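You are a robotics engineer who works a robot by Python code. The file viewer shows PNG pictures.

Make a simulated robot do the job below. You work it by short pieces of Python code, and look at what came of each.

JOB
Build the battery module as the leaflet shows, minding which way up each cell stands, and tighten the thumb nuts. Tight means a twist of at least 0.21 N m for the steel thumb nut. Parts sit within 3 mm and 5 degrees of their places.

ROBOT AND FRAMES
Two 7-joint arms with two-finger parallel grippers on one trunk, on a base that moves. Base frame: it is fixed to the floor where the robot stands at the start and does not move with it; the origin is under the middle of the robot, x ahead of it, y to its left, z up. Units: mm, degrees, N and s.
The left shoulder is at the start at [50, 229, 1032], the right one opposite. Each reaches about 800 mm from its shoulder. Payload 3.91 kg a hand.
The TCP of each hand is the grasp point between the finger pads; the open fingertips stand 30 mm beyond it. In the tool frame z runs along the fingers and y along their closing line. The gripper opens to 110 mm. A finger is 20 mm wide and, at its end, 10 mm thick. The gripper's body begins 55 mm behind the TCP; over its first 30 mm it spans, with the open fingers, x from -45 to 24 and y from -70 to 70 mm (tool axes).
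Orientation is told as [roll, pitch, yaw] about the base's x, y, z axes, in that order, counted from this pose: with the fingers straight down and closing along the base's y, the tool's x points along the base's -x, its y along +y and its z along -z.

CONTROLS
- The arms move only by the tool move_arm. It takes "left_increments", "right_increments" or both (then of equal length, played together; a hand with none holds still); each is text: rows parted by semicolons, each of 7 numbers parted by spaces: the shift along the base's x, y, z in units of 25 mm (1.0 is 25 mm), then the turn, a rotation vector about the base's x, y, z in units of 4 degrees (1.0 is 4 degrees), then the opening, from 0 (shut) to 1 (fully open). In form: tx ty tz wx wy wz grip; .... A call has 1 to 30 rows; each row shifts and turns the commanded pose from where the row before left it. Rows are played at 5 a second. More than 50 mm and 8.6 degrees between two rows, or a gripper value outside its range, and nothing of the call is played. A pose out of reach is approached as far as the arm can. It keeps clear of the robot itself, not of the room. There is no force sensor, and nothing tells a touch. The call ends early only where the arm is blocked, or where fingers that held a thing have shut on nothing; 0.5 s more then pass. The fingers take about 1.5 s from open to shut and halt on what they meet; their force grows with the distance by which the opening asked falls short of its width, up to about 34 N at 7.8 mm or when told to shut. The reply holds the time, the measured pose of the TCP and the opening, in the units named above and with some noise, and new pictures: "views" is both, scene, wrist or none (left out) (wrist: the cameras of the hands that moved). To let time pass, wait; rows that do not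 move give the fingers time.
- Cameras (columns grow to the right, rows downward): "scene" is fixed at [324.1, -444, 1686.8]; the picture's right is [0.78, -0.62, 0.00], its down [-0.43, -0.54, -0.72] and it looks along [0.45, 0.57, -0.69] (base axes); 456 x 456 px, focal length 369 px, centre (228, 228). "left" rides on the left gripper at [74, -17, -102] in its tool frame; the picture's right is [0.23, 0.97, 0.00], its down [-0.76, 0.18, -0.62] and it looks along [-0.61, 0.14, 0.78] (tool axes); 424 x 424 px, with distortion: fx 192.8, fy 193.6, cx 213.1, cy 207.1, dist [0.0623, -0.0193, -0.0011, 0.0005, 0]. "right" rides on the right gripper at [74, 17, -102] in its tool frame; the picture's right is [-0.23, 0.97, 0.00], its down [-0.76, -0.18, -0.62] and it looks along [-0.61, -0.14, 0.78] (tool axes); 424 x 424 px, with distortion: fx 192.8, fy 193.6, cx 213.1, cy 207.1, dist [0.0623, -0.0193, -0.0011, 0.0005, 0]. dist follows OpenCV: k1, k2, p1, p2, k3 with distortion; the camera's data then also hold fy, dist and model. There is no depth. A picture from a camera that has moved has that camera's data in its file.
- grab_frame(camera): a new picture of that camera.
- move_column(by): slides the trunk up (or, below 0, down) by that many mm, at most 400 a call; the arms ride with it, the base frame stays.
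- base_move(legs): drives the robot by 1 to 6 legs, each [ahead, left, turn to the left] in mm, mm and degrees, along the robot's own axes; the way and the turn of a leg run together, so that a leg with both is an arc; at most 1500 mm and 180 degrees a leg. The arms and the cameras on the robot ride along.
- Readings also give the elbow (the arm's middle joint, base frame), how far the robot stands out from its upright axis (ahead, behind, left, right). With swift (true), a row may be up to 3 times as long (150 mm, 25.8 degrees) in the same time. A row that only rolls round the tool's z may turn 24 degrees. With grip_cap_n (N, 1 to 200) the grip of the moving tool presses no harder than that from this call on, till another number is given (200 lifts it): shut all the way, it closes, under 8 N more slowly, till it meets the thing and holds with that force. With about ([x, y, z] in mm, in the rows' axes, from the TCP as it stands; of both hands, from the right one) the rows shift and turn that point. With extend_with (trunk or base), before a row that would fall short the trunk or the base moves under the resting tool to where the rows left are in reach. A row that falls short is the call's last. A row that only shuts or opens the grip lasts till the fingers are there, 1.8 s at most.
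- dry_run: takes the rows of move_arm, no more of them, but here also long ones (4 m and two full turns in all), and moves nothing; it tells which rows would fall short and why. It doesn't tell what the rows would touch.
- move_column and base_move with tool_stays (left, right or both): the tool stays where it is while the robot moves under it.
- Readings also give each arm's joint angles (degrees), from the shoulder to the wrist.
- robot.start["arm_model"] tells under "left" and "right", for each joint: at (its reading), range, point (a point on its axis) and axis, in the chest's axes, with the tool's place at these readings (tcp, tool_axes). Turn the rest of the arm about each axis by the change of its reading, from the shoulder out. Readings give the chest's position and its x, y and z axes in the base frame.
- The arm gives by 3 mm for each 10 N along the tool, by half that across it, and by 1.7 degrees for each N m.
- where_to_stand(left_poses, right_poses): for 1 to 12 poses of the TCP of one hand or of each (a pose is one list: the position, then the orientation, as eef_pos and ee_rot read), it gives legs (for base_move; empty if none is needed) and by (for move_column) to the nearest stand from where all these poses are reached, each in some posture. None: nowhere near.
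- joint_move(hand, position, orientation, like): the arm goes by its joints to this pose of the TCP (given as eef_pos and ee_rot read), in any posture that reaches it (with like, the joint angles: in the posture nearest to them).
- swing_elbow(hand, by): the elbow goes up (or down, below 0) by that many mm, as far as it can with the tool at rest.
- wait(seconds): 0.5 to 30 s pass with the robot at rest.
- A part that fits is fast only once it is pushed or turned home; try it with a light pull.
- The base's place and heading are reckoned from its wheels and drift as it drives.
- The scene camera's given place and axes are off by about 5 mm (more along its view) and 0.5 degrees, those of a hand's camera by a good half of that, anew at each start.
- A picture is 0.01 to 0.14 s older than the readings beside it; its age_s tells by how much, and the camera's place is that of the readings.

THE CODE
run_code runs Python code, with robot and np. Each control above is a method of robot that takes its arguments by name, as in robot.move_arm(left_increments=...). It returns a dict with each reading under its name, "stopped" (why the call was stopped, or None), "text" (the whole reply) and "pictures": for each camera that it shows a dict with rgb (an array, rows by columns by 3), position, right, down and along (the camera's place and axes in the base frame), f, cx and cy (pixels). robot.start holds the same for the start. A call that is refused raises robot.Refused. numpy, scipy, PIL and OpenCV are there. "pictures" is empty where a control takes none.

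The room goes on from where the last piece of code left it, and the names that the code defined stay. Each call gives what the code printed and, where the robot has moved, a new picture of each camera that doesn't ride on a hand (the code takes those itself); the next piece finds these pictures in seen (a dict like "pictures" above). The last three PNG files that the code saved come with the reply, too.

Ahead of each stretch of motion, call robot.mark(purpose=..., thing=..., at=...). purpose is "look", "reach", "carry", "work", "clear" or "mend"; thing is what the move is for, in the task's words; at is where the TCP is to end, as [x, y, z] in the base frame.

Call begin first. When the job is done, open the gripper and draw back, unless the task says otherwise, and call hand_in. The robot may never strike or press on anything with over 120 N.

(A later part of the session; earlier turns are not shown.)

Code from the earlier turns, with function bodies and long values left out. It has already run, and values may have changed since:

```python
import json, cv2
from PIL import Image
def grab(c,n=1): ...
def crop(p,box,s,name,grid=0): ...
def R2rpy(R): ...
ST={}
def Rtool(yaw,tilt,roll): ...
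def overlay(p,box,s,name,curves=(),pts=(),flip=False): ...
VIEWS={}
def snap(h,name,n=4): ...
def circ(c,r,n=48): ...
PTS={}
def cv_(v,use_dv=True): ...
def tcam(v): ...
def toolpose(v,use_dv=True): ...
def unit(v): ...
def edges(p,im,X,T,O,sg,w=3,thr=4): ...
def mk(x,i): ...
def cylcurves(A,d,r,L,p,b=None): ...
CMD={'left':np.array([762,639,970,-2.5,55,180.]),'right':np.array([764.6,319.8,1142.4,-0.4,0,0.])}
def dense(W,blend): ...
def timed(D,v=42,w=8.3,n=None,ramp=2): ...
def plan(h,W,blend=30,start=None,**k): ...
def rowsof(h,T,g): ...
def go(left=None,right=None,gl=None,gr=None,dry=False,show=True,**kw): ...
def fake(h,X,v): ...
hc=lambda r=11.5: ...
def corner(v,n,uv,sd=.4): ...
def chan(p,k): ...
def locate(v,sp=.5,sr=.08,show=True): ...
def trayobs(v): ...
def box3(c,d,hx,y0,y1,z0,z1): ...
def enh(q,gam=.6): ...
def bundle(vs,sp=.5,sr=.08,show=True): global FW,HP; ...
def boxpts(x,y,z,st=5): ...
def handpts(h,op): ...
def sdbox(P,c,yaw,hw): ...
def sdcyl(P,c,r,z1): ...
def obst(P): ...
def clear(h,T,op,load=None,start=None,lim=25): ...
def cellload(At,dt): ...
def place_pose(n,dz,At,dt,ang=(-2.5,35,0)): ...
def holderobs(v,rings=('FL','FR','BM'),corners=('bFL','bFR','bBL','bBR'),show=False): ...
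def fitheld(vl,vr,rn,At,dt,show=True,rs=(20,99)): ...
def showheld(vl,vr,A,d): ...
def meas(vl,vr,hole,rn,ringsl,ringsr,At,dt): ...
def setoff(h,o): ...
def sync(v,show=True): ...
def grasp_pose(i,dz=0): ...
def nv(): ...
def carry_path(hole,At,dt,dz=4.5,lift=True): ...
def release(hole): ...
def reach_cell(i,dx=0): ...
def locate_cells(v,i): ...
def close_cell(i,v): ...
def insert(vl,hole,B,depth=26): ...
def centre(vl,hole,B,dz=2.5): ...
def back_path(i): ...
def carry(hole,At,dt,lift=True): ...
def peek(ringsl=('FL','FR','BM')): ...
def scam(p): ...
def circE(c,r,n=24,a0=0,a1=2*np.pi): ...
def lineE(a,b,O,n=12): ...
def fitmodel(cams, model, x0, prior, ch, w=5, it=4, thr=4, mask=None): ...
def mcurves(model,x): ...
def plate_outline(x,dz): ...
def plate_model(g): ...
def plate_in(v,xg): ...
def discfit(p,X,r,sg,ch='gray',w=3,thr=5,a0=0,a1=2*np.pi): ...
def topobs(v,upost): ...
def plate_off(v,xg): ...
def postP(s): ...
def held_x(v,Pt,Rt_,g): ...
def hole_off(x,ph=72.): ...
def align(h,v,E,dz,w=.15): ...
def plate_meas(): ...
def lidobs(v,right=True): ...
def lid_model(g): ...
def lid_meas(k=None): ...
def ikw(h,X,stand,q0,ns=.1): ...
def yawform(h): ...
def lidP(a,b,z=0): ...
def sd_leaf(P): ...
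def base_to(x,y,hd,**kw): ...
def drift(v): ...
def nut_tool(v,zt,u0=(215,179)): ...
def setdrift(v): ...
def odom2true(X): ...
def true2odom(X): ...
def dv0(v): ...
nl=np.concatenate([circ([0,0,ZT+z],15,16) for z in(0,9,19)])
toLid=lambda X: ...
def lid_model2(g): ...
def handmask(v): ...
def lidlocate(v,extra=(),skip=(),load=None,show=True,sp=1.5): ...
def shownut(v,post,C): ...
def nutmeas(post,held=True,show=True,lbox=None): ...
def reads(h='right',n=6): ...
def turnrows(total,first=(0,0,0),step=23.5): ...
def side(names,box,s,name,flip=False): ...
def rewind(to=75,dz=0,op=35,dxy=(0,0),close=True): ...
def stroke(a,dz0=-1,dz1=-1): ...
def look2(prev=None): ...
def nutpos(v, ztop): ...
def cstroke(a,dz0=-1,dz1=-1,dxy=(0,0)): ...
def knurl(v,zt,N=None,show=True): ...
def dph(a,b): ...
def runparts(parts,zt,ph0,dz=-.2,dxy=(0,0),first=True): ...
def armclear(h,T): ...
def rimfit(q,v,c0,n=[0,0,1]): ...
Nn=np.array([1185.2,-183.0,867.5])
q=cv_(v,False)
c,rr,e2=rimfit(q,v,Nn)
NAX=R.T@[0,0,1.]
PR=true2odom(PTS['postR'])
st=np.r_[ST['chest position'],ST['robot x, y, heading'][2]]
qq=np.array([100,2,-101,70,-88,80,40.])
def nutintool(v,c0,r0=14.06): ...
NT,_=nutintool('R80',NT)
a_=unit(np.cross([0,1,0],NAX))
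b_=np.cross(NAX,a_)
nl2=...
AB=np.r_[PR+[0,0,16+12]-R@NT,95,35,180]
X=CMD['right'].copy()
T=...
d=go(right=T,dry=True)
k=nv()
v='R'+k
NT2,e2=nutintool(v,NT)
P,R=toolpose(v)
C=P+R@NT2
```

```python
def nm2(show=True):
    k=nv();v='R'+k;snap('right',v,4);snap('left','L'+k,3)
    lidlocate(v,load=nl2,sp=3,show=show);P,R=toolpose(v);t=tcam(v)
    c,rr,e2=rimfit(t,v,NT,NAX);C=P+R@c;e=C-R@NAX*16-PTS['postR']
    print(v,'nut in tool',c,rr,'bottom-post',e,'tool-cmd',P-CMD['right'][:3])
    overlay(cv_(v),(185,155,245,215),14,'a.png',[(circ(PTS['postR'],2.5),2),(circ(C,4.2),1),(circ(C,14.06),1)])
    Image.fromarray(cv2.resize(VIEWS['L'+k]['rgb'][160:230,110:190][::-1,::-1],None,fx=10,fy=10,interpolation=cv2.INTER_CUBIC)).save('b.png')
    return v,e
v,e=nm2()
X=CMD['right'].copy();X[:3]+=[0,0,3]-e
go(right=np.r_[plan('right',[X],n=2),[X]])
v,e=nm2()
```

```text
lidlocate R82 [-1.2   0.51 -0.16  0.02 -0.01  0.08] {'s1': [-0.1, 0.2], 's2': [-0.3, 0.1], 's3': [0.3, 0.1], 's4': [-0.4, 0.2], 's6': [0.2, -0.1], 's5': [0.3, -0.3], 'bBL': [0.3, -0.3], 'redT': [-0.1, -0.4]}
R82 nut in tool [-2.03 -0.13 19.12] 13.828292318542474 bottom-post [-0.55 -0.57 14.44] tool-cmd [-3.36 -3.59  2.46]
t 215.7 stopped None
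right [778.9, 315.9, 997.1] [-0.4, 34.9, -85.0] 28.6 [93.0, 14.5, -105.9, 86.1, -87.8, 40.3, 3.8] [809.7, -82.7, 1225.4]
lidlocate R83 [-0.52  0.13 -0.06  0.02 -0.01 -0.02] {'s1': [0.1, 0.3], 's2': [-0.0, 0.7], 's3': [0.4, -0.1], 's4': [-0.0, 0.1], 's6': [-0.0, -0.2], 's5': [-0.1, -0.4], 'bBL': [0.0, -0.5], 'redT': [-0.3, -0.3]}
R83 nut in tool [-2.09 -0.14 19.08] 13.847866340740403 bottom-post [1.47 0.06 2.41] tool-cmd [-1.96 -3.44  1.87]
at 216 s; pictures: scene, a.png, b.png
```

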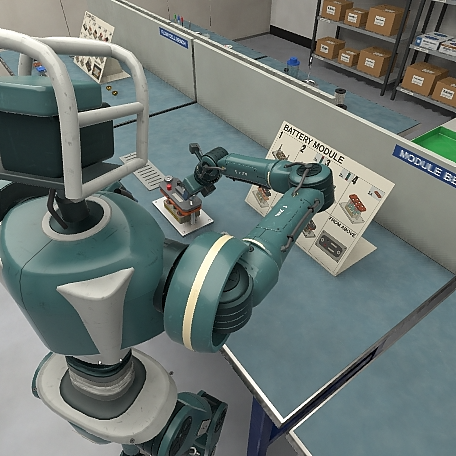

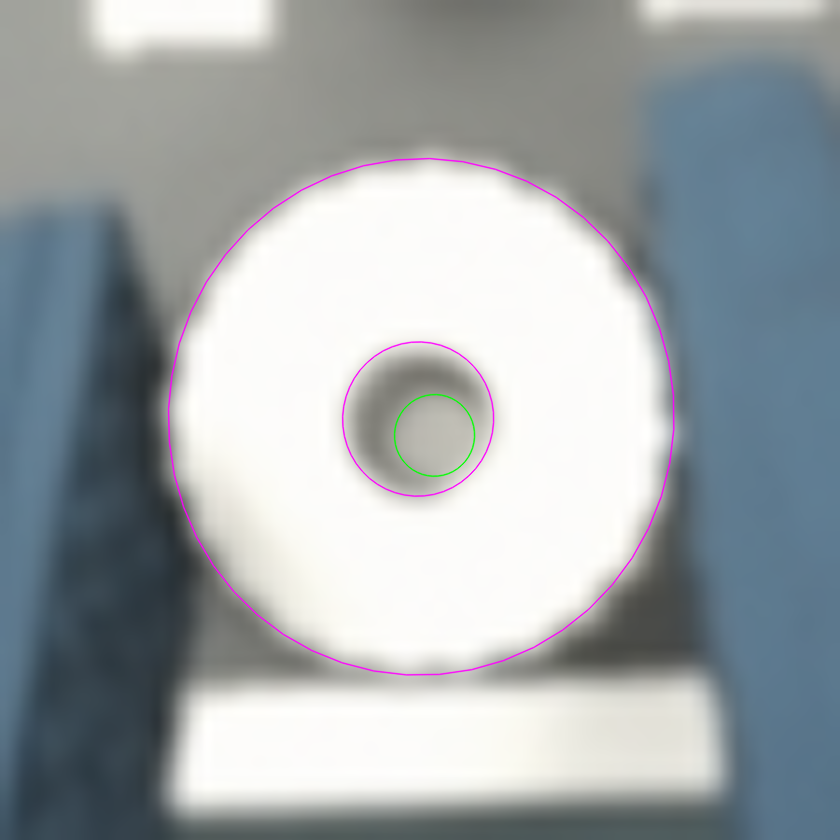

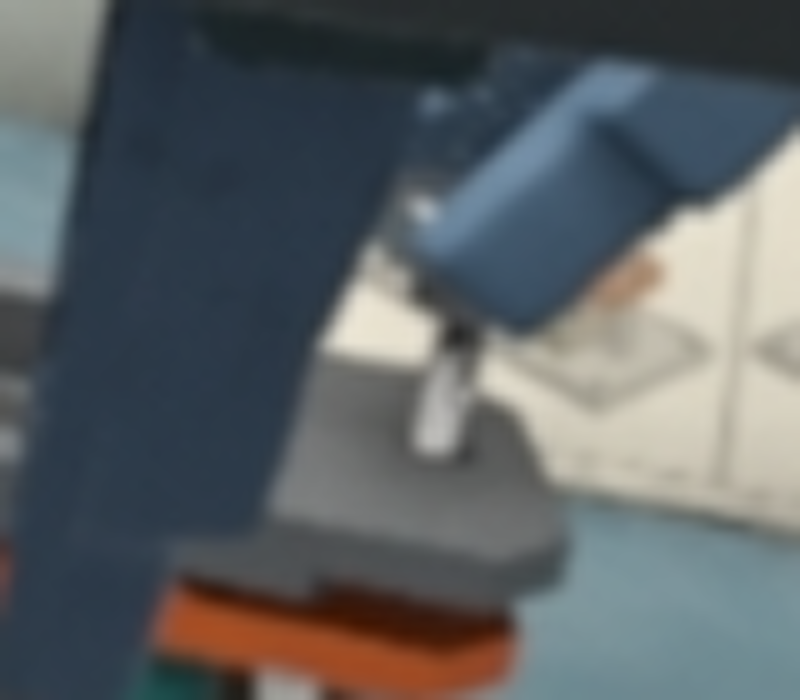

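```python
X=CMD['right'].copy();X1=X+[-1.2,0,-1.2,0,0,0];X2=X+[-1.2,0,-4.5,0,0,0];X3=X+[-1.2,0,-8,0,0,0]
go(right=[X1,X2,X3,X3])
v,e=nm2()
```

```text
t 216.6 stopped None
right [777.6, 315.2, 987.3] [-0.4, 35.0, -85.1] 28.6 [92.2, 14.3, -106.4, 85.9, -88.8, 39.4, 4.2] [807.0, -80.5, 1221.6]
lidlocate R84 [-0.98  1.58 -0.32 -0.   -0.01 -0.01] {'s1': [0.2, 0.7], 's2': [-0.5, 0.1], 's3': [0.7, -0.5], 's4': [-0.2, 0.4], 's6': [0.4, -0.2], 's5': [-0.4, -0.4], 'bBL': [0.1, -0.2], 'redT': [-0.1, -0.1]}
R84 nut in tool [-2.18 -0.14 19.02] 13.94207213436614 bottom-post [ 0.02  0.4  -6.82] tool-cmd [-2.19 -3.06  0.63]
at 217 s; pictures: scene, a.png, b.png
```

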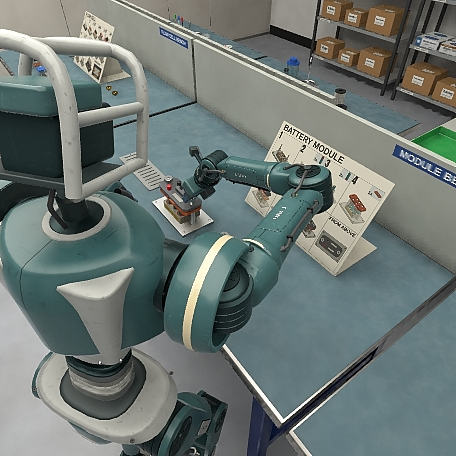

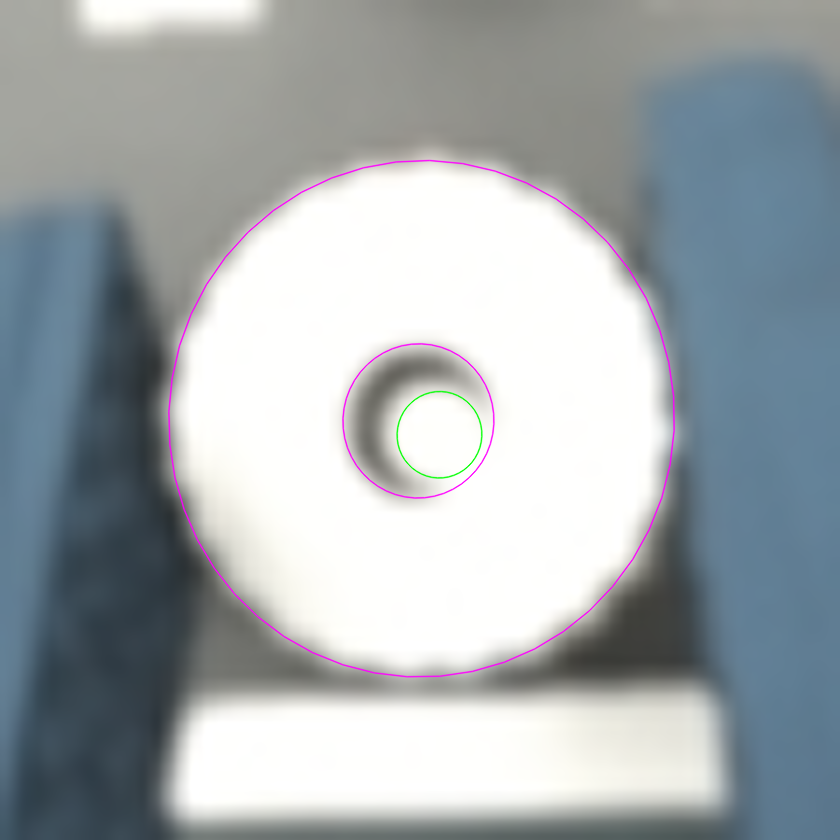

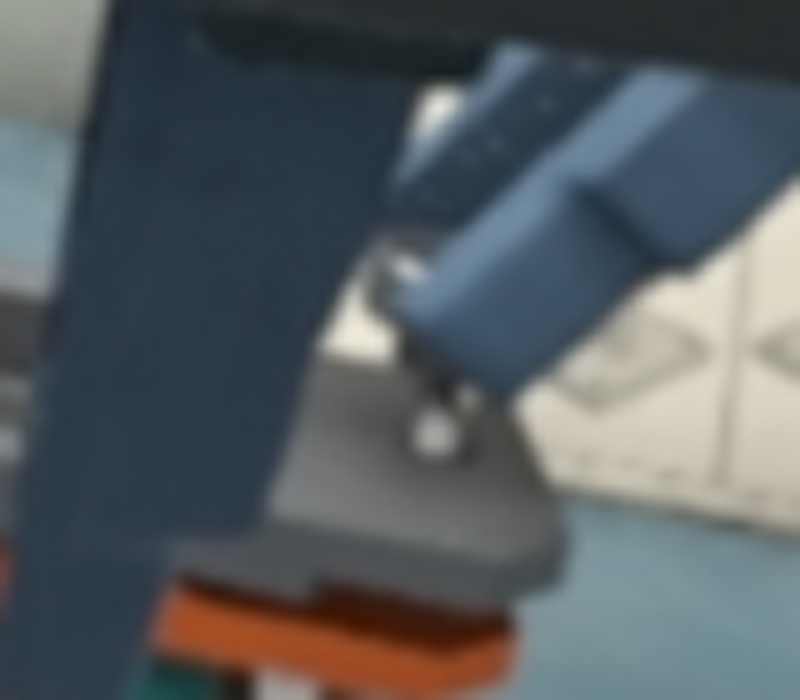

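```python
X=CMD['right'].copy();X1=X+[0,-.2,-4,0,0,0];X2=X+[0,-.2,-7.5,0,0,0]
go(right=[X1,X2])
v,e=nm2()
Xv=np.r_[PTS['postR'][:2]+[2.2,3.1],984.2,125,0,180]
X=CMD['right'].copy();piv=np.array([0,0,24.]);p0=X[:3]+Rtool(*X[3:])@piv;p1=Xv[:3]+Rtool(*Xv[3:])@piv
T=[]
for s in np.cumsum([.6,1,1,1,1,1,.8])/6.4:
    o=X[3:]+(Xv[3:]-X[3:])*s;T.append(np.r_[p0+(p1-p0)*s-Rtool(*o)@piv,o])
for a in np.cumsum([20]*6+[8]): T.append(Xv+[0,0,0,a,0,0])
T=np.array(T);Tt=T-[2.2,3.1,-.6,0,0,0];print(clear('right',Tt,37,start=Tt[0],lim=15));print(go(right=T,dry=True))
```

```text
t 217.4 stopped None
right [777.4, 315.7, 979.5] [-0.5, 34.9, -85.1] 28.6 [91.5, 13.9, -107.6, 85.3, -89.0, 38.1, 4.0] [809.5, -81.2, 1222.5]
lidlocate R85 [-0.66  1.3   0.4   0.04 -0.02  0.11] {'s1': [-0.2, 0.4], 's2': [-0.2, 0.5], 's3': [0.4, -0.4], 's4': [-0.6, -0.1], 's6': [0.3, -0.2], 's5': [0.1, -0.5], 's7': [-0.0, 0.3], 's8': [0.1, 0.2], 'bBL': [0.4, -0.2], 'redT': [-0.1, -0.4]}
R85 nut in tool [-2.17 -0.14 19.02] 13.96214847712042 bottom-post [  0.     0.02 -15.67] tool-cmd [-2.11 -3.22 -0.71]
{('fing', 'post-1'): (14.0, 3.0), ('fing', 'lid'): (9.1, 1.0), ('fing', 'handle'): (6.0, 8.7)}
every row is in reach
at 217 s; pictures: scene, a.png, b.png
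```

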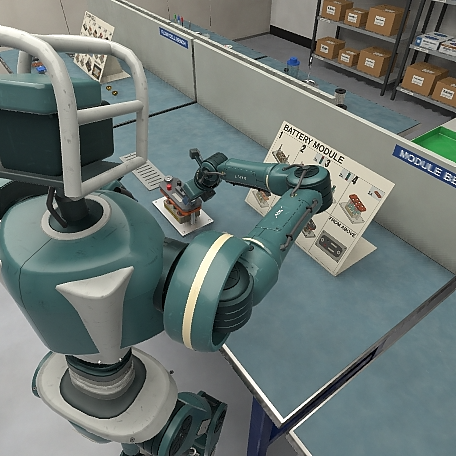

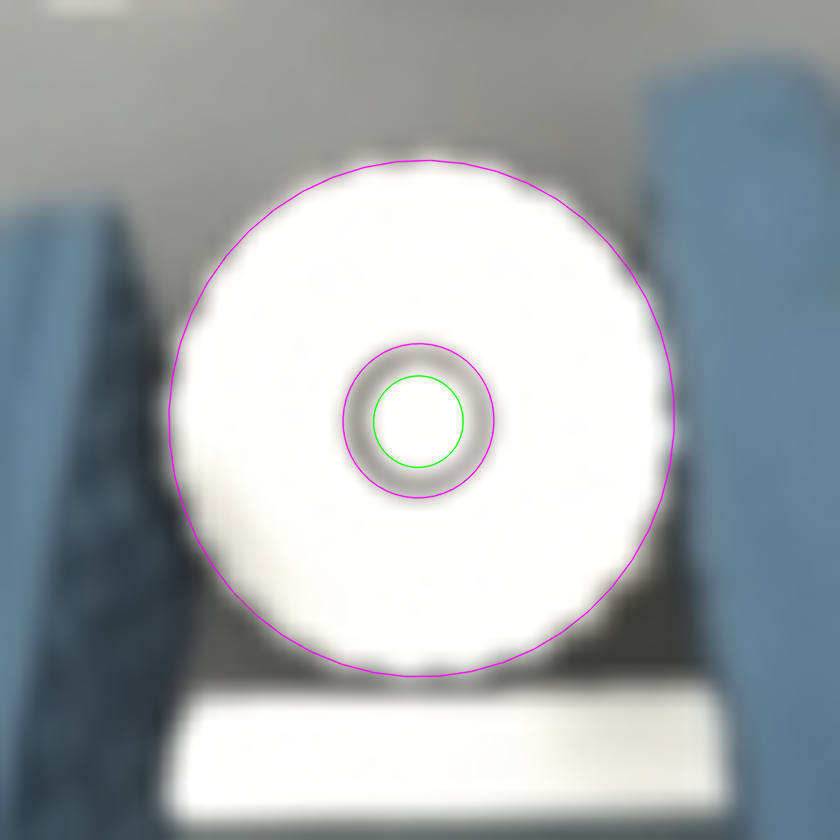

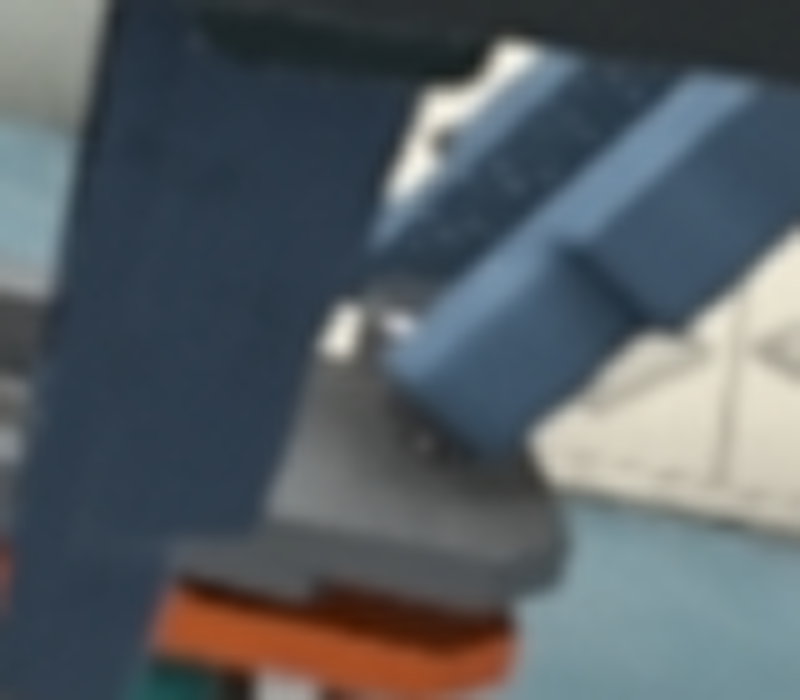

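```python
T[:,2]-=np.r_[np.linspace(0.2,1.5,7),[1.5]*7]
robot.mark(purpose='work',thing='second thumb nut',at=[float(a) for a in T[-1][:3]])
r=go(right=np.r_[[CMD['right'].copy()],T],gr=37)
LBOX=(115,175,165,220)
k=nv();v='R'+k;snap('right',v,3);snap('left','L'+k,2);lidlocate(v,load=nl,sp=2);P,R=toolpose(v);print(P,CMD['right'])
for zt in(20,21.5,23): c,_,ph0=knurl(v,zt);print(P+R@c-PTS['postR'])
crop(VIEWS[v],(100,40,330,260),4,'a.png',20);side(['L84','L85','L'+k],LBOX,8,'b.png',True)
```

```text
t 221.1 stopped None
right [775.9, 324.2, 982.6] [-0.2, -0.1, 73.0] 37.2 [90.6, -9.1, -102.2, 53.1, -82.4, 80.6, -164.2] [747.8, 30.4, 1218.6]
lidlocate R86 [-0.83 -0.88 -0.58 -0.01  0.01  0.12] {'s8': [-0.0, -0.2], 'bFR': [-0.2, -0.1], 'bBR': [0.4, 0.5]}
[773.89 323.91 981.67] [776.27 325.55 982.7  253.     0.   180.  ]
R86 c [ 0.72 -0.38 20.  ] r 14.20 N 24 amp 0.108 phase 6.96
[0.11 0.67 0.29]
R86 c [-0.15 -0.6  21.5 ] r 14.36 N 24 amp 0.110 phase 6.95
[ 0.56  1.44 -1.2 ]
R86 c [-1.01 -0.81 23.  ] r 14.52 N 24 amp 0.112 phase 6.95
[ 1.01  2.22 -2.7 ]
at 221 s; pictures: scene, a.png, b.png
```

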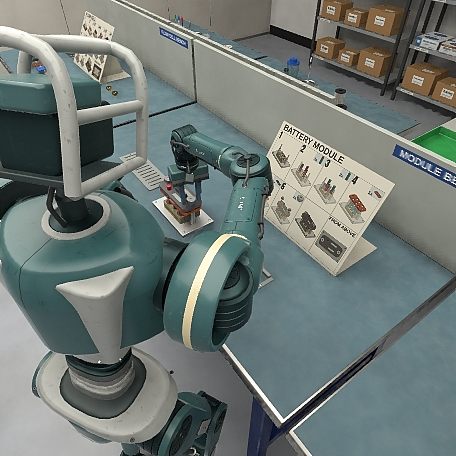

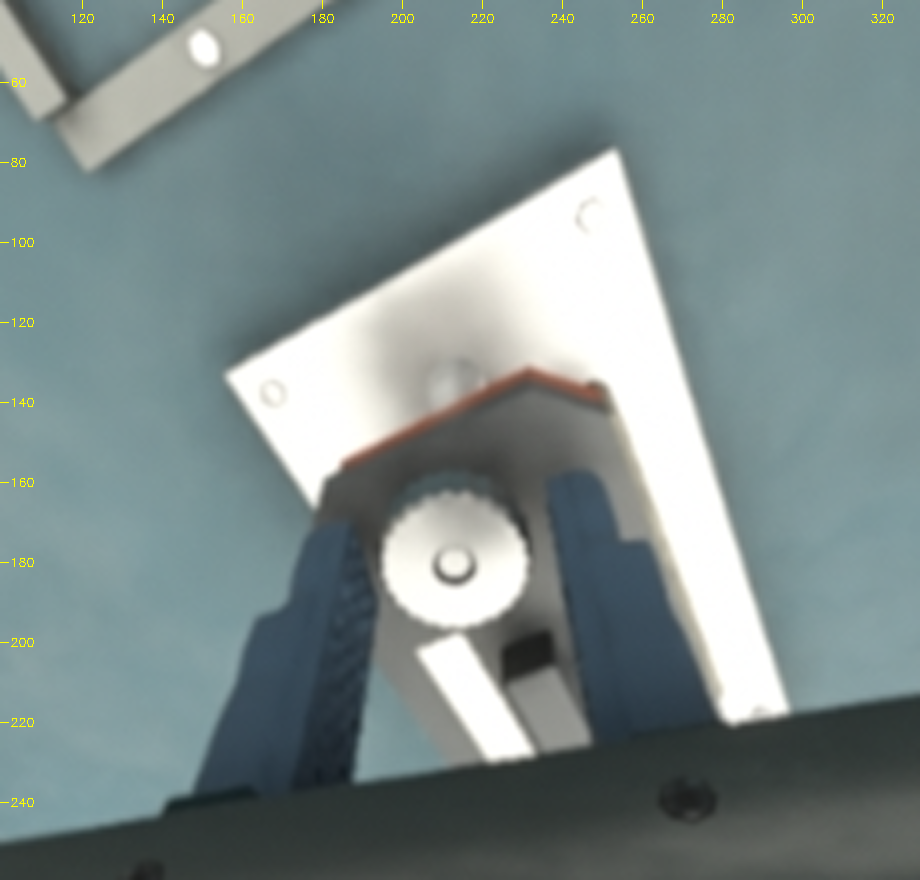

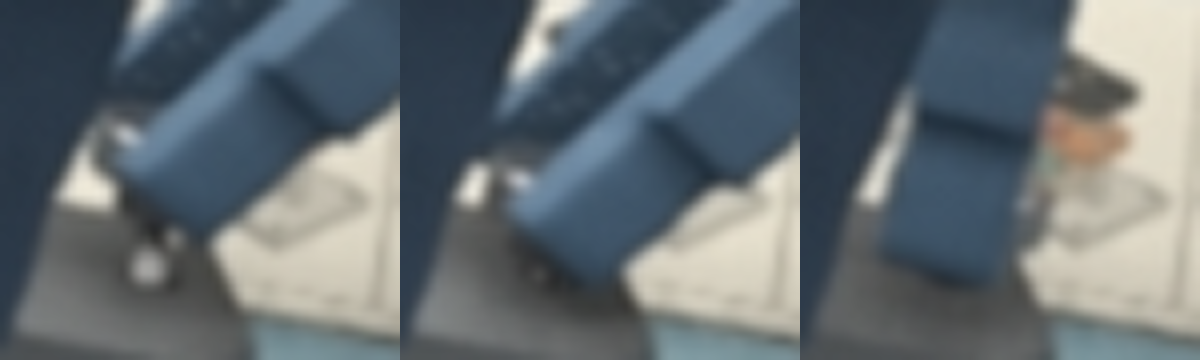

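```python
def gstroke(c,a,dz0=-1,dz1=-1):
    X=CMD['right'].copy();d=Rtool(*X[3:])@np.r_[c[:2],0]*.85
    pre=[]
    if np.hypot(*c[:2])>.8: X[:3]+=d;pre=[X.copy()]
    old=CMD['right'];CMD['right']=X.copy();T=turnrows(-a,(0,0,dz0));T[-1][2]+=dz1;CMD['right']=old
    return go(right=pre+[X.copy()]+T,gr=([32] if pre else [])+[0])
c,_,ph0=knurl(v,19.1)
r=gstroke(c,330,-2.6,-.6)
k=look2(['85','86']);knurl('R'+k,19.1)
```

```text
R86 c [ 1.24 -0.26 19.1 ] r 14.10 N 24 amp 0.108 phase 6.97
t 225.4 stopped None
right [777.1, 324.5, 981.3] [-0.3, -0.2, 102.6] 28.4 [101.7, -13.3, -123.9, 54.1, -57.8, 68.7, 162.2] [735.1, 42.7, 1268.3]
view 87 CMD [776.17 324.48 979.5  -77.     0.   180.  ]
R87 c [-0.19 -0.01 19.1 ] r 14.07 N 24 amp 0.096 phase 5.32
at 225 s; pictures: scene, a.png, b.png
```

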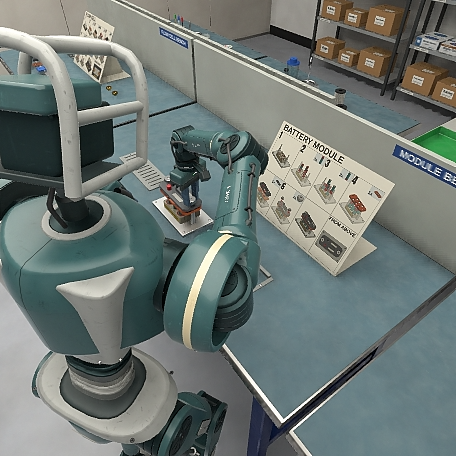

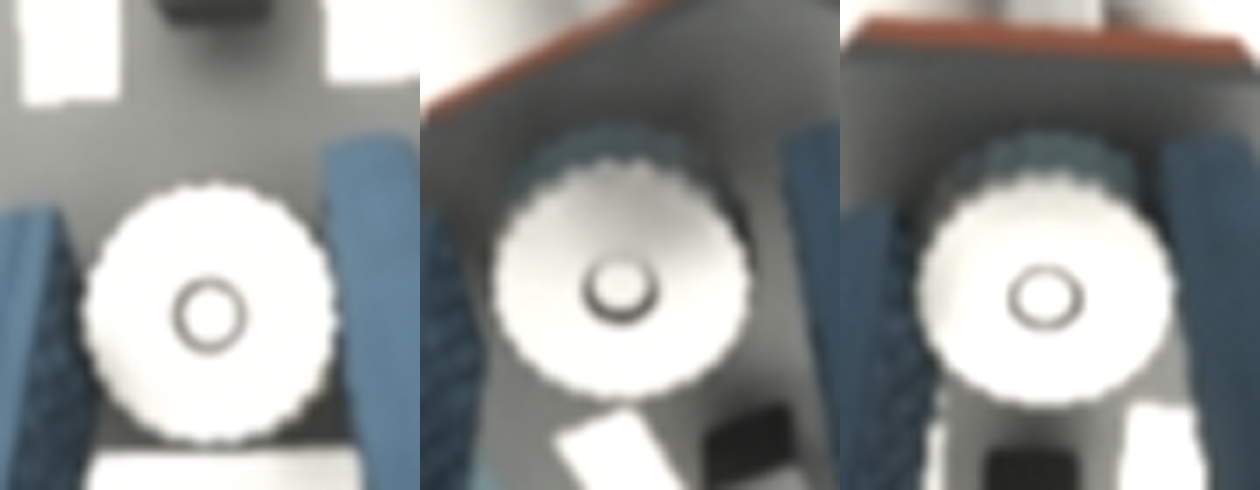

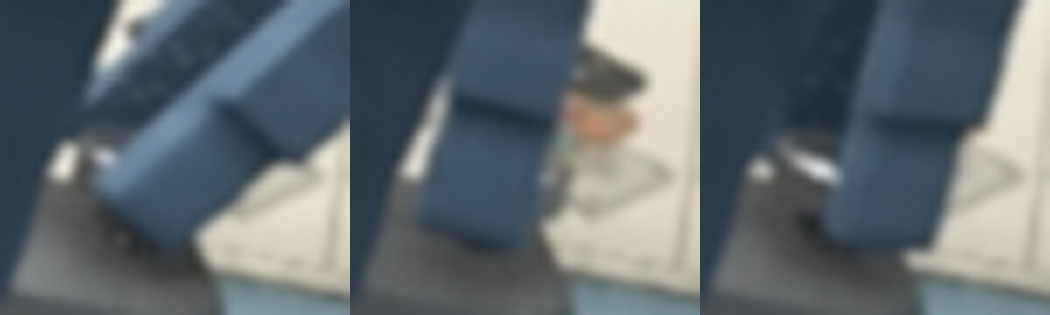

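```python
ztop=962.2
def regrip_look(dz):
    r=rewind(253,dz,op=36,close=False);k=nv();snap('right','R'+k,2);snap('left','L'+k,1)
    zt=r['right_eef_pos'][2]-ztop;c,rr,ph=knurl('R'+k,zt);return r,c,ph,zt
for i,dz in enumerate((2.0,0)):
    robot.mark(purpose='work',thing='second thumb nut',at=[776.3,324.5,float(ztop+19)])
    r,c,ph0,zt=regrip_look(dz)
    if r['stopped'] or np.hypot(*c[:2])>3: break
    r=gstroke(c,331,-.9,-.7);ztop-=1.6
    k=look2();c,_,ph=knurl('R'+k,zt);print('lag',(r['right_ee_rot'][2]-CMD['right'][3])%360-180,'dph',dph(ph,ph0))
    if r['stopped']: break
```

```text
t 229.5 stopped None
right [777.0, 324.5, 981.0] [-0.2, 0.1, 73.0] 35.7 [90.6, -9.0, -102.5, 53.4, -82.2, 80.4, -164.2] [750.7, 30.1, 1219.1]
R88 c [-0.08  0.02 18.8 ] r 14.07 N 24 amp 0.110 phase 5.64
t 233.5 stopped None
right [775.9, 324.2, 980.3] [-0.3, 0.1, 101.7] 28.4 [101.3, -13.3, -123.4, 53.8, -58.4, 69.3, 163.4] [733.8, 44.3, 1265.8]
view 89 CMD [776.17 324.48 979.9  -78.     0.   180.  ]
R89 c [-0.4  -0.02 18.8 ] r 14.09 N 24 amp 0.107 phase 5.33
lag -0.2999999999999545 dph -0.30711428346573744
t 237.5 stopped None
right [777.1, 324.6, 980.7] [-0.4, 0.0, 72.9] 35.5 [90.5, -8.8, -102.0, 53.7, -82.7, 80.6, -163.8] [748.7, 30.2, 1218.0]
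R90 c [-0.65  0.1  20.1 ] r 14.20 N 24 amp 0.110 phase 6.15
t 241.6 stopped None
right [776.3, 324.8, 979.5] [-0.4, 0.3, 101.5] 28.4 [101.2, -13.6, -123.8, 53.3, -58.2, 69.4, 163.3] [732.6, 43.0, 1265.1]
view 91 CMD [776.17 324.48 978.3  -78.     0.   180.  ]
R91 c [-1.04 -0.16 20.1 ] r 14.14 N 24 amp 0.107 phase 6.21
lag -0.4999999999999716 dph 0.05724996061683729
at 242 s; pictures: scene, a.png, b.png
```

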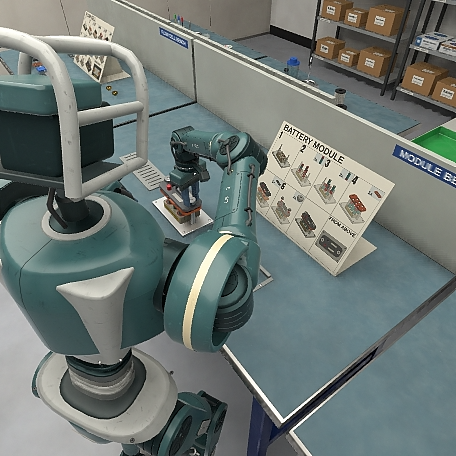

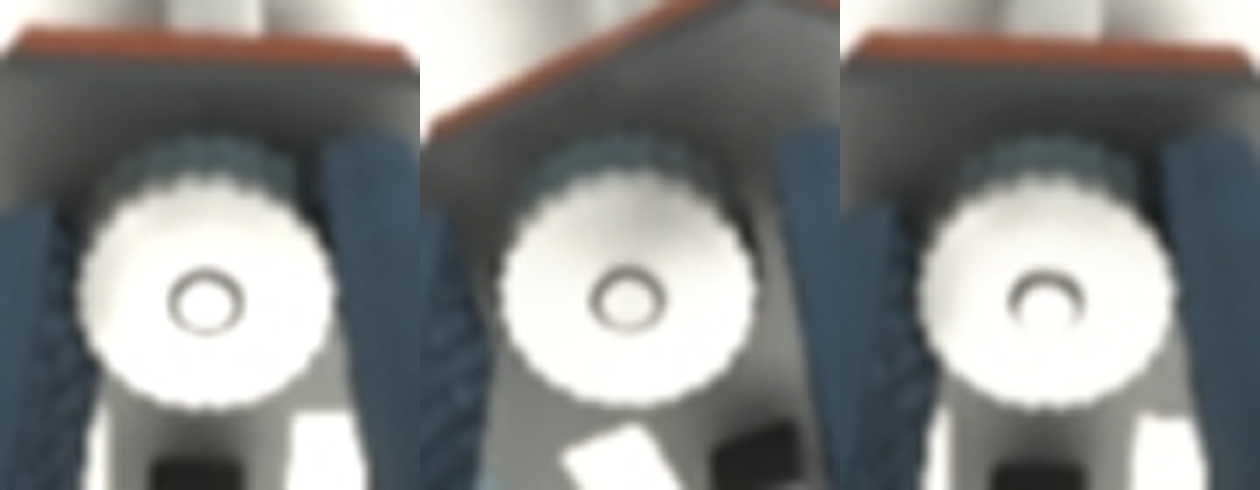

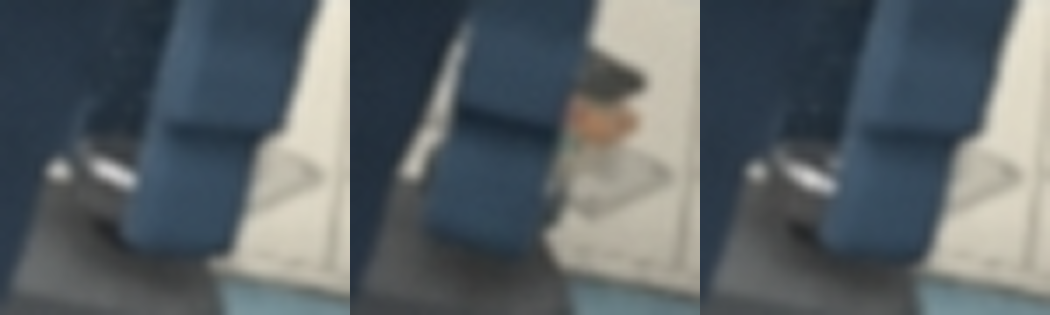

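```python
ztop=960.2
robot.mark(purpose='work',thing='second thumb nut',at=[776.3,324.5,978.5])
r,c,ph0,zt=regrip_look(.6)
assert not r['stopped'] and np.hypot(*c[:2])<3
r=gstroke(c,331,-.7,-.5);ztop-=1.15
k=look2();c,_,ph=knurl('R'+k,zt);lag=(r['right_ee_rot'][2]-CMD['right'][3])%360-180;print('lag',lag,'dph',dph(ph,ph0))
if not r['stopped'] and lag<.2 and abs(dph(ph,ph0))<2:
    robot.mark(purpose='work',thing='second thumb nut',at=[776.3,324.5,978.0])
    r,c,ph0,zt=regrip_look(.3)
    assert not r['stopped'] and np.hypot(*c[:2])<3
    r=gstroke(c,187,-.4,-.2)
    k=look2();c,_,ph=knurl('R'+k,zt);lag=(r['right_ee_rot'][2]-CMD['right'][3])%360-180;print('lag',lag,'dph',dph(ph,ph0))
```

```text
t 245.7 stopped None
right [776.2, 323.6, 978.5] [-0.3, 0.0, 72.8] 35.7 [90.5, -9.0, -102.4, 53.6, -82.3, 80.5, -163.7] [749.9, 31.6, 1217.3]
R92 c [-0.07 -0.79 18.3 ] r 14.00 N 24 amp 0.111 phase 7.17
t 249.9 stopped None
right [776.1, 323.6, 977.3] [-0.3, 0.3, 101.3] 28.9 [100.4, -13.0, -122.3, 53.6, -60.1, 69.9, 164.2] [734.2, 41.9, 1260.5]
view 93 CMD [776.17 324.48 977.7  -78.     0.   180.  ]
R93 c [-0.18  0.07 18.3 ] r 14.01 N 24 amp 0.103 phase 7.23
lag -0.6999999999999886 dph 0.06714732212179353
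t 253.9 stopped None
right [776.3, 324.4, 979.0] [-0.5, 0.0, 72.8] 35.9 [90.2, -8.9, -102.0, 53.7, -83.2, 80.5, -163.5] [748.2, 28.5, 1217.6]
R94 c [-0.83 -0.63 19.95] r 14.11 N 24 amp 0.118 phase 8.44
t 257.0 stopped None
right [776.9, 325.1, 978.7] [-0.2, 0.3, -113.8] 28.4 [95.2, -10.0, -111.4, 53.7, -72.2, 75.0, 21.4] [745.2, 33.1, 1237.8]
view 95 CMD [776.89 325.   977.4   66.     0.   180.  ]
R95 c [-0.65 -0.2  19.95] r 14.15 N 24 amp 0.103 phase 14.62
lag 0.20000000000004547 dph 6.177551259370889
at 257 s; pictures: scene, a.png, b.png
```

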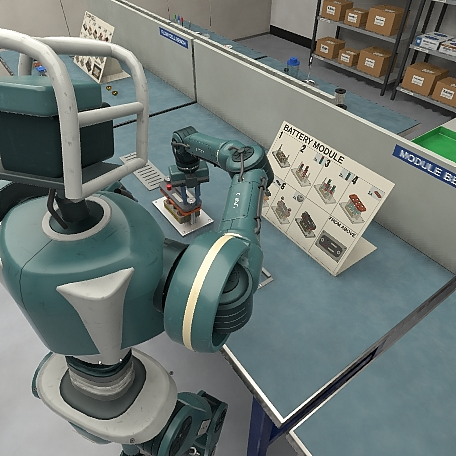

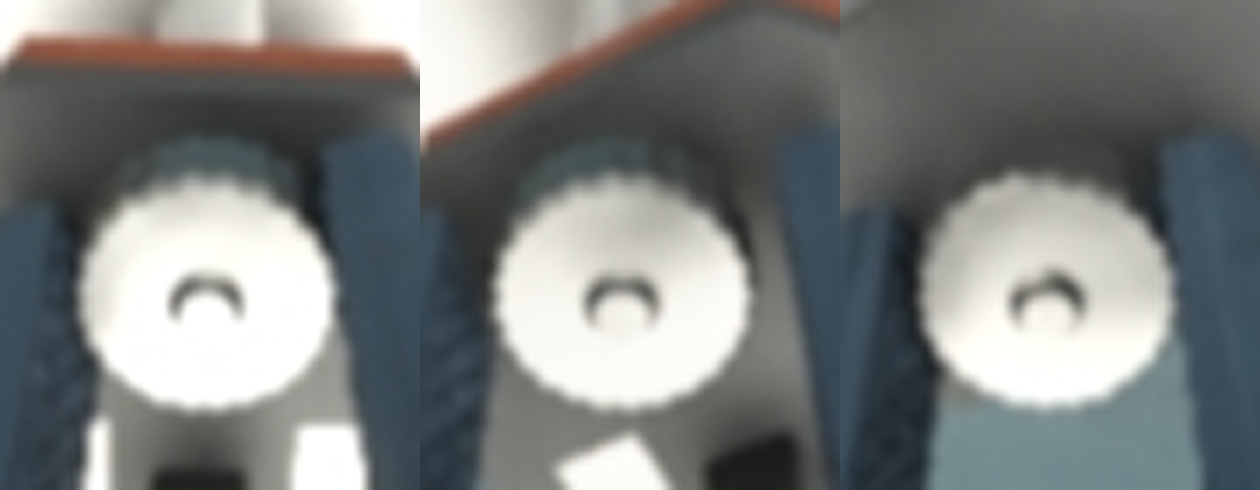

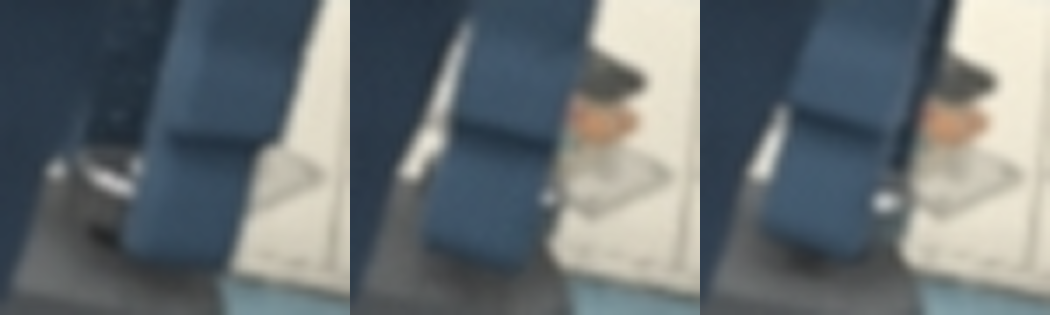

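```python
robot.mark(purpose='work',thing='second thumb nut',at=[776.5,324.8,978.0])
y0=r['right_ee_rot'][2];ph1=ph
r=stroke(38,0,0)
k=nv();snap('right','R'+k,6);snap('left','L'+k,2);c,_,ph=knurl('R'+k,zt);print('turned',y0-r['right_ee_rot'][2],'lag',(r['right_ee_rot'][2]-CMD['right'][3])%360-180,'dph',dph(ph,ph1),'if still',dph(-38,0))
kA=k
robot.mark(purpose='clear',thing='second thumb nut',at=[760,250,1060])
r=go(right=[CMD['right'].copy()],gr=37)
k=nv();snap('right','R'+k,6);snap('left','L'+k,2);knurl('R'+k,zt);kB=k
for kk in(kA,kB):
    lidlocate('R'+kk,load=nl,sp=2);print(R2rpy(toolpose('R'+kk)[1]))
side(['R'+kA,'R'+kB],(60,0,380,260),2,'a.png');side(['L95','L'+kA,'L'+kB],LBOX,8,'b.png',True)
```

```text
t 257.9 stopped None
right [776.7, 323.9, 978.4] [-0.4, 0.1, -151.4] 28.7 [96.2, -10.4, -113.5, 53.9, -69.9, 74.0, 58.8] [743.3, 33.7, 1245.6]
R96 c [ 0.12 -0.25 19.95] r 14.07 N 24 amp 0.119 phase 7.49
turned 37.60000000000001 lag 0.6000000000000227 dph -7.1311774423916185 if still 7.0
t 258.4 stopped None
right [774.8, 324.5, 978.5] [-0.3, 0.1, -152.3] 37.0 [96.3, -10.6, -113.5, 53.9, -69.8, 73.9, 59.9] [743.8, 35.1, 1241.1]
R97 c [ 0.88  1.16 19.95] r 14.07 N 24 amp 0.119 phase 6.43
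lidlocate R96 [ 0.74  1.56 -0.54  0.02 -0.02  0.2 ] {'s1': [0.5, 0.0], 's3': [0.1, -0.4], 's4': [-0.4, 0.5], 's7': [0.3, -0.2], 's8': [-0.1, 0.1], 'bBR': [-0.5, -0.1], 'redT': [-0.2, -0.2]}
[  -0.3     0.07 -150.62]
lidlocate R97 [-0.82  1.52 -0.39  0.01  0.01  0.04] {'s1': [0.4, 0.2], 's3': [-0.0, -0.3], 's4': [0.1, 0.2], 's7': [-0.0, -0.0], 's8': [-0.2, -0.1], 'bBR': [-0.2, 0.2], 'redT': [-0.3, -0.0]}
[  -0.36    0.06 -151.67]
at 258 s; pictures: scene, a.png, b.png
```

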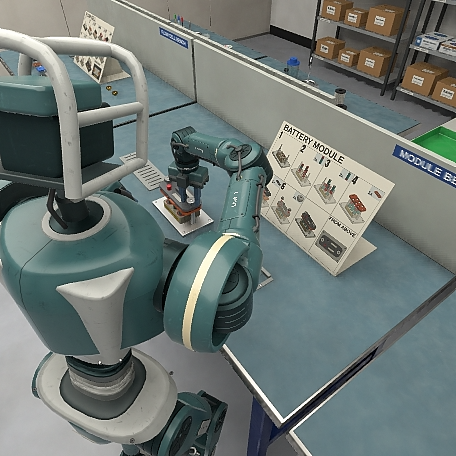

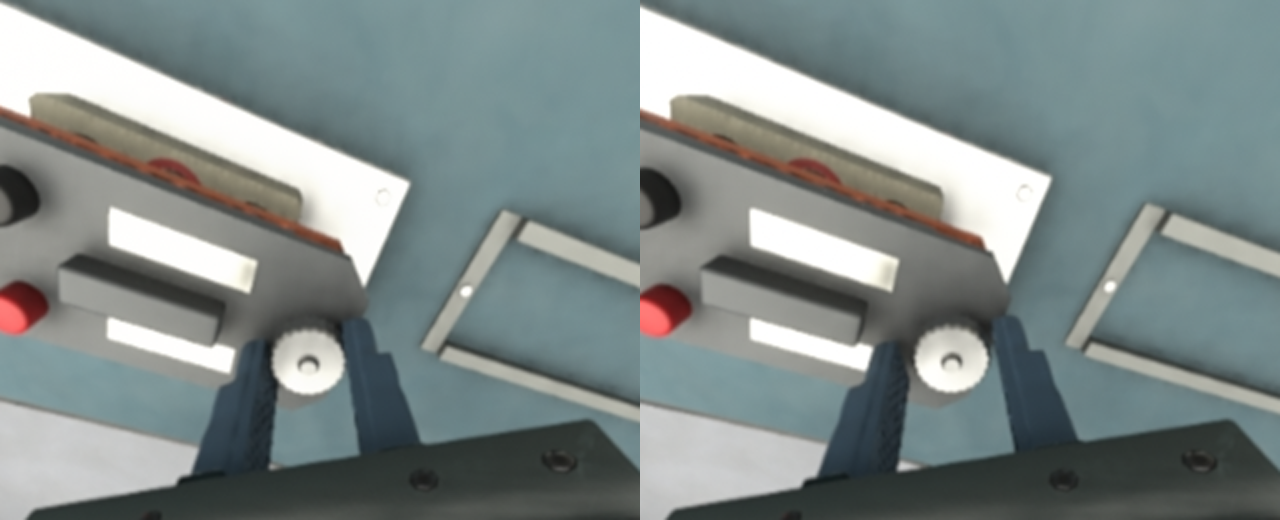

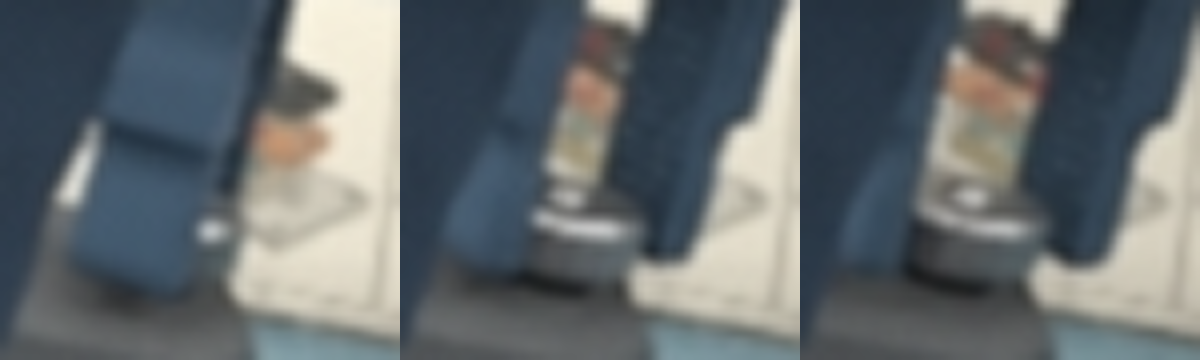

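```python
Y=CMD['right'].copy();E=[735,285,1080,20,10,180]
T=plan('right',[Y+[0,0,35,0,0,0],E],blend=18,v=28);print(clear('right',T-[2.2,1.5,0,0,0,0],37,lim=10,start=Y-[2.2,1.5,0,0,0,0]))
robot.mark(purpose='clear',thing='battery module',at=E[:3])
r=go(right=np.r_[T,T[-1:]],gr=[37,37,37,45,55,65,70])
k=nv();v='R'+k;snap('right',v,6);snap('left','L'+k,6);lidlocate(v,sp=3);q=cv_(v)
for n in 'LR':
    print(n,rimfit(q,v,np.r_[PTS['post'+n][:2],956.8]),PTS['post'+n])
crop(VIEWS[v],(0,40,260,200),5,'a.png')
Image.fromarray(cv2.resize(VIEWS['L'+k]['rgb'][95:225,115:285][::-1,::-1],None,fx=7,fy=7,interpolation=cv2.INTER_CUBIC)).save('b.png')
s=grab('scene',6);a0=robot.start['pictures']['scene']['rgb']
Image.fromarray(cv2.resize(np.concatenate([a0[100:320,110:440],s['rgb'][100:320,110:440]],0),None,fx=3,fy=3,interpolation=cv2.INTER_CUBIC)).save('c.png')
```

```text
{('fing', 'lid'): (6.6, 0.0), ('fing', 'handle'): (5.5, 0.0)}
t 260.2 stopped None
right [736.8, 282.0, 1080.6] [-0.4, 10.3, -160.2] 69.9 [114.8, -1.2, -110.8, 82.9, -72.2, 72.5, 85.9] [753.3, -16.0, 1338.9]
lidlocate R98 [ 0.12  1.05 -0.1   0.05 -0.02  0.19] {'s1': [0.3, -0.4], 's2': [-0.2, 0.3], 's3': [-0.0, -0.5], 's4': [0.3, 0.5], 's6': [-0.0, 0.2], 's5': [0.1, -0.3], 's7': [-0.0, -0.4], 's8': [-0.1, 0.4], 'bFL': [0.8, 2.0], 'bFR': [-0.0, -0.0], 'bBL': [-0.3, -0.2], 'bBR': [-0.6, -0.1], 'tBR': [-0.5, -0.2], 'redT': [-0.1, -0.1]}
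L (array([780.75, 466.75, 956.8 ]), np.float64(14.31378092582477), array([-0.38, -0.1 ])) [780.97 466.17 961.37]
R (array([774.08, 322.49, 956.8 ]), np.float64(14.077306111235469), array([-0.08, -0.07])) [774.07 322.45 961.38]
at 260 s; pictures: scene, a.png, b.png, c.png
```

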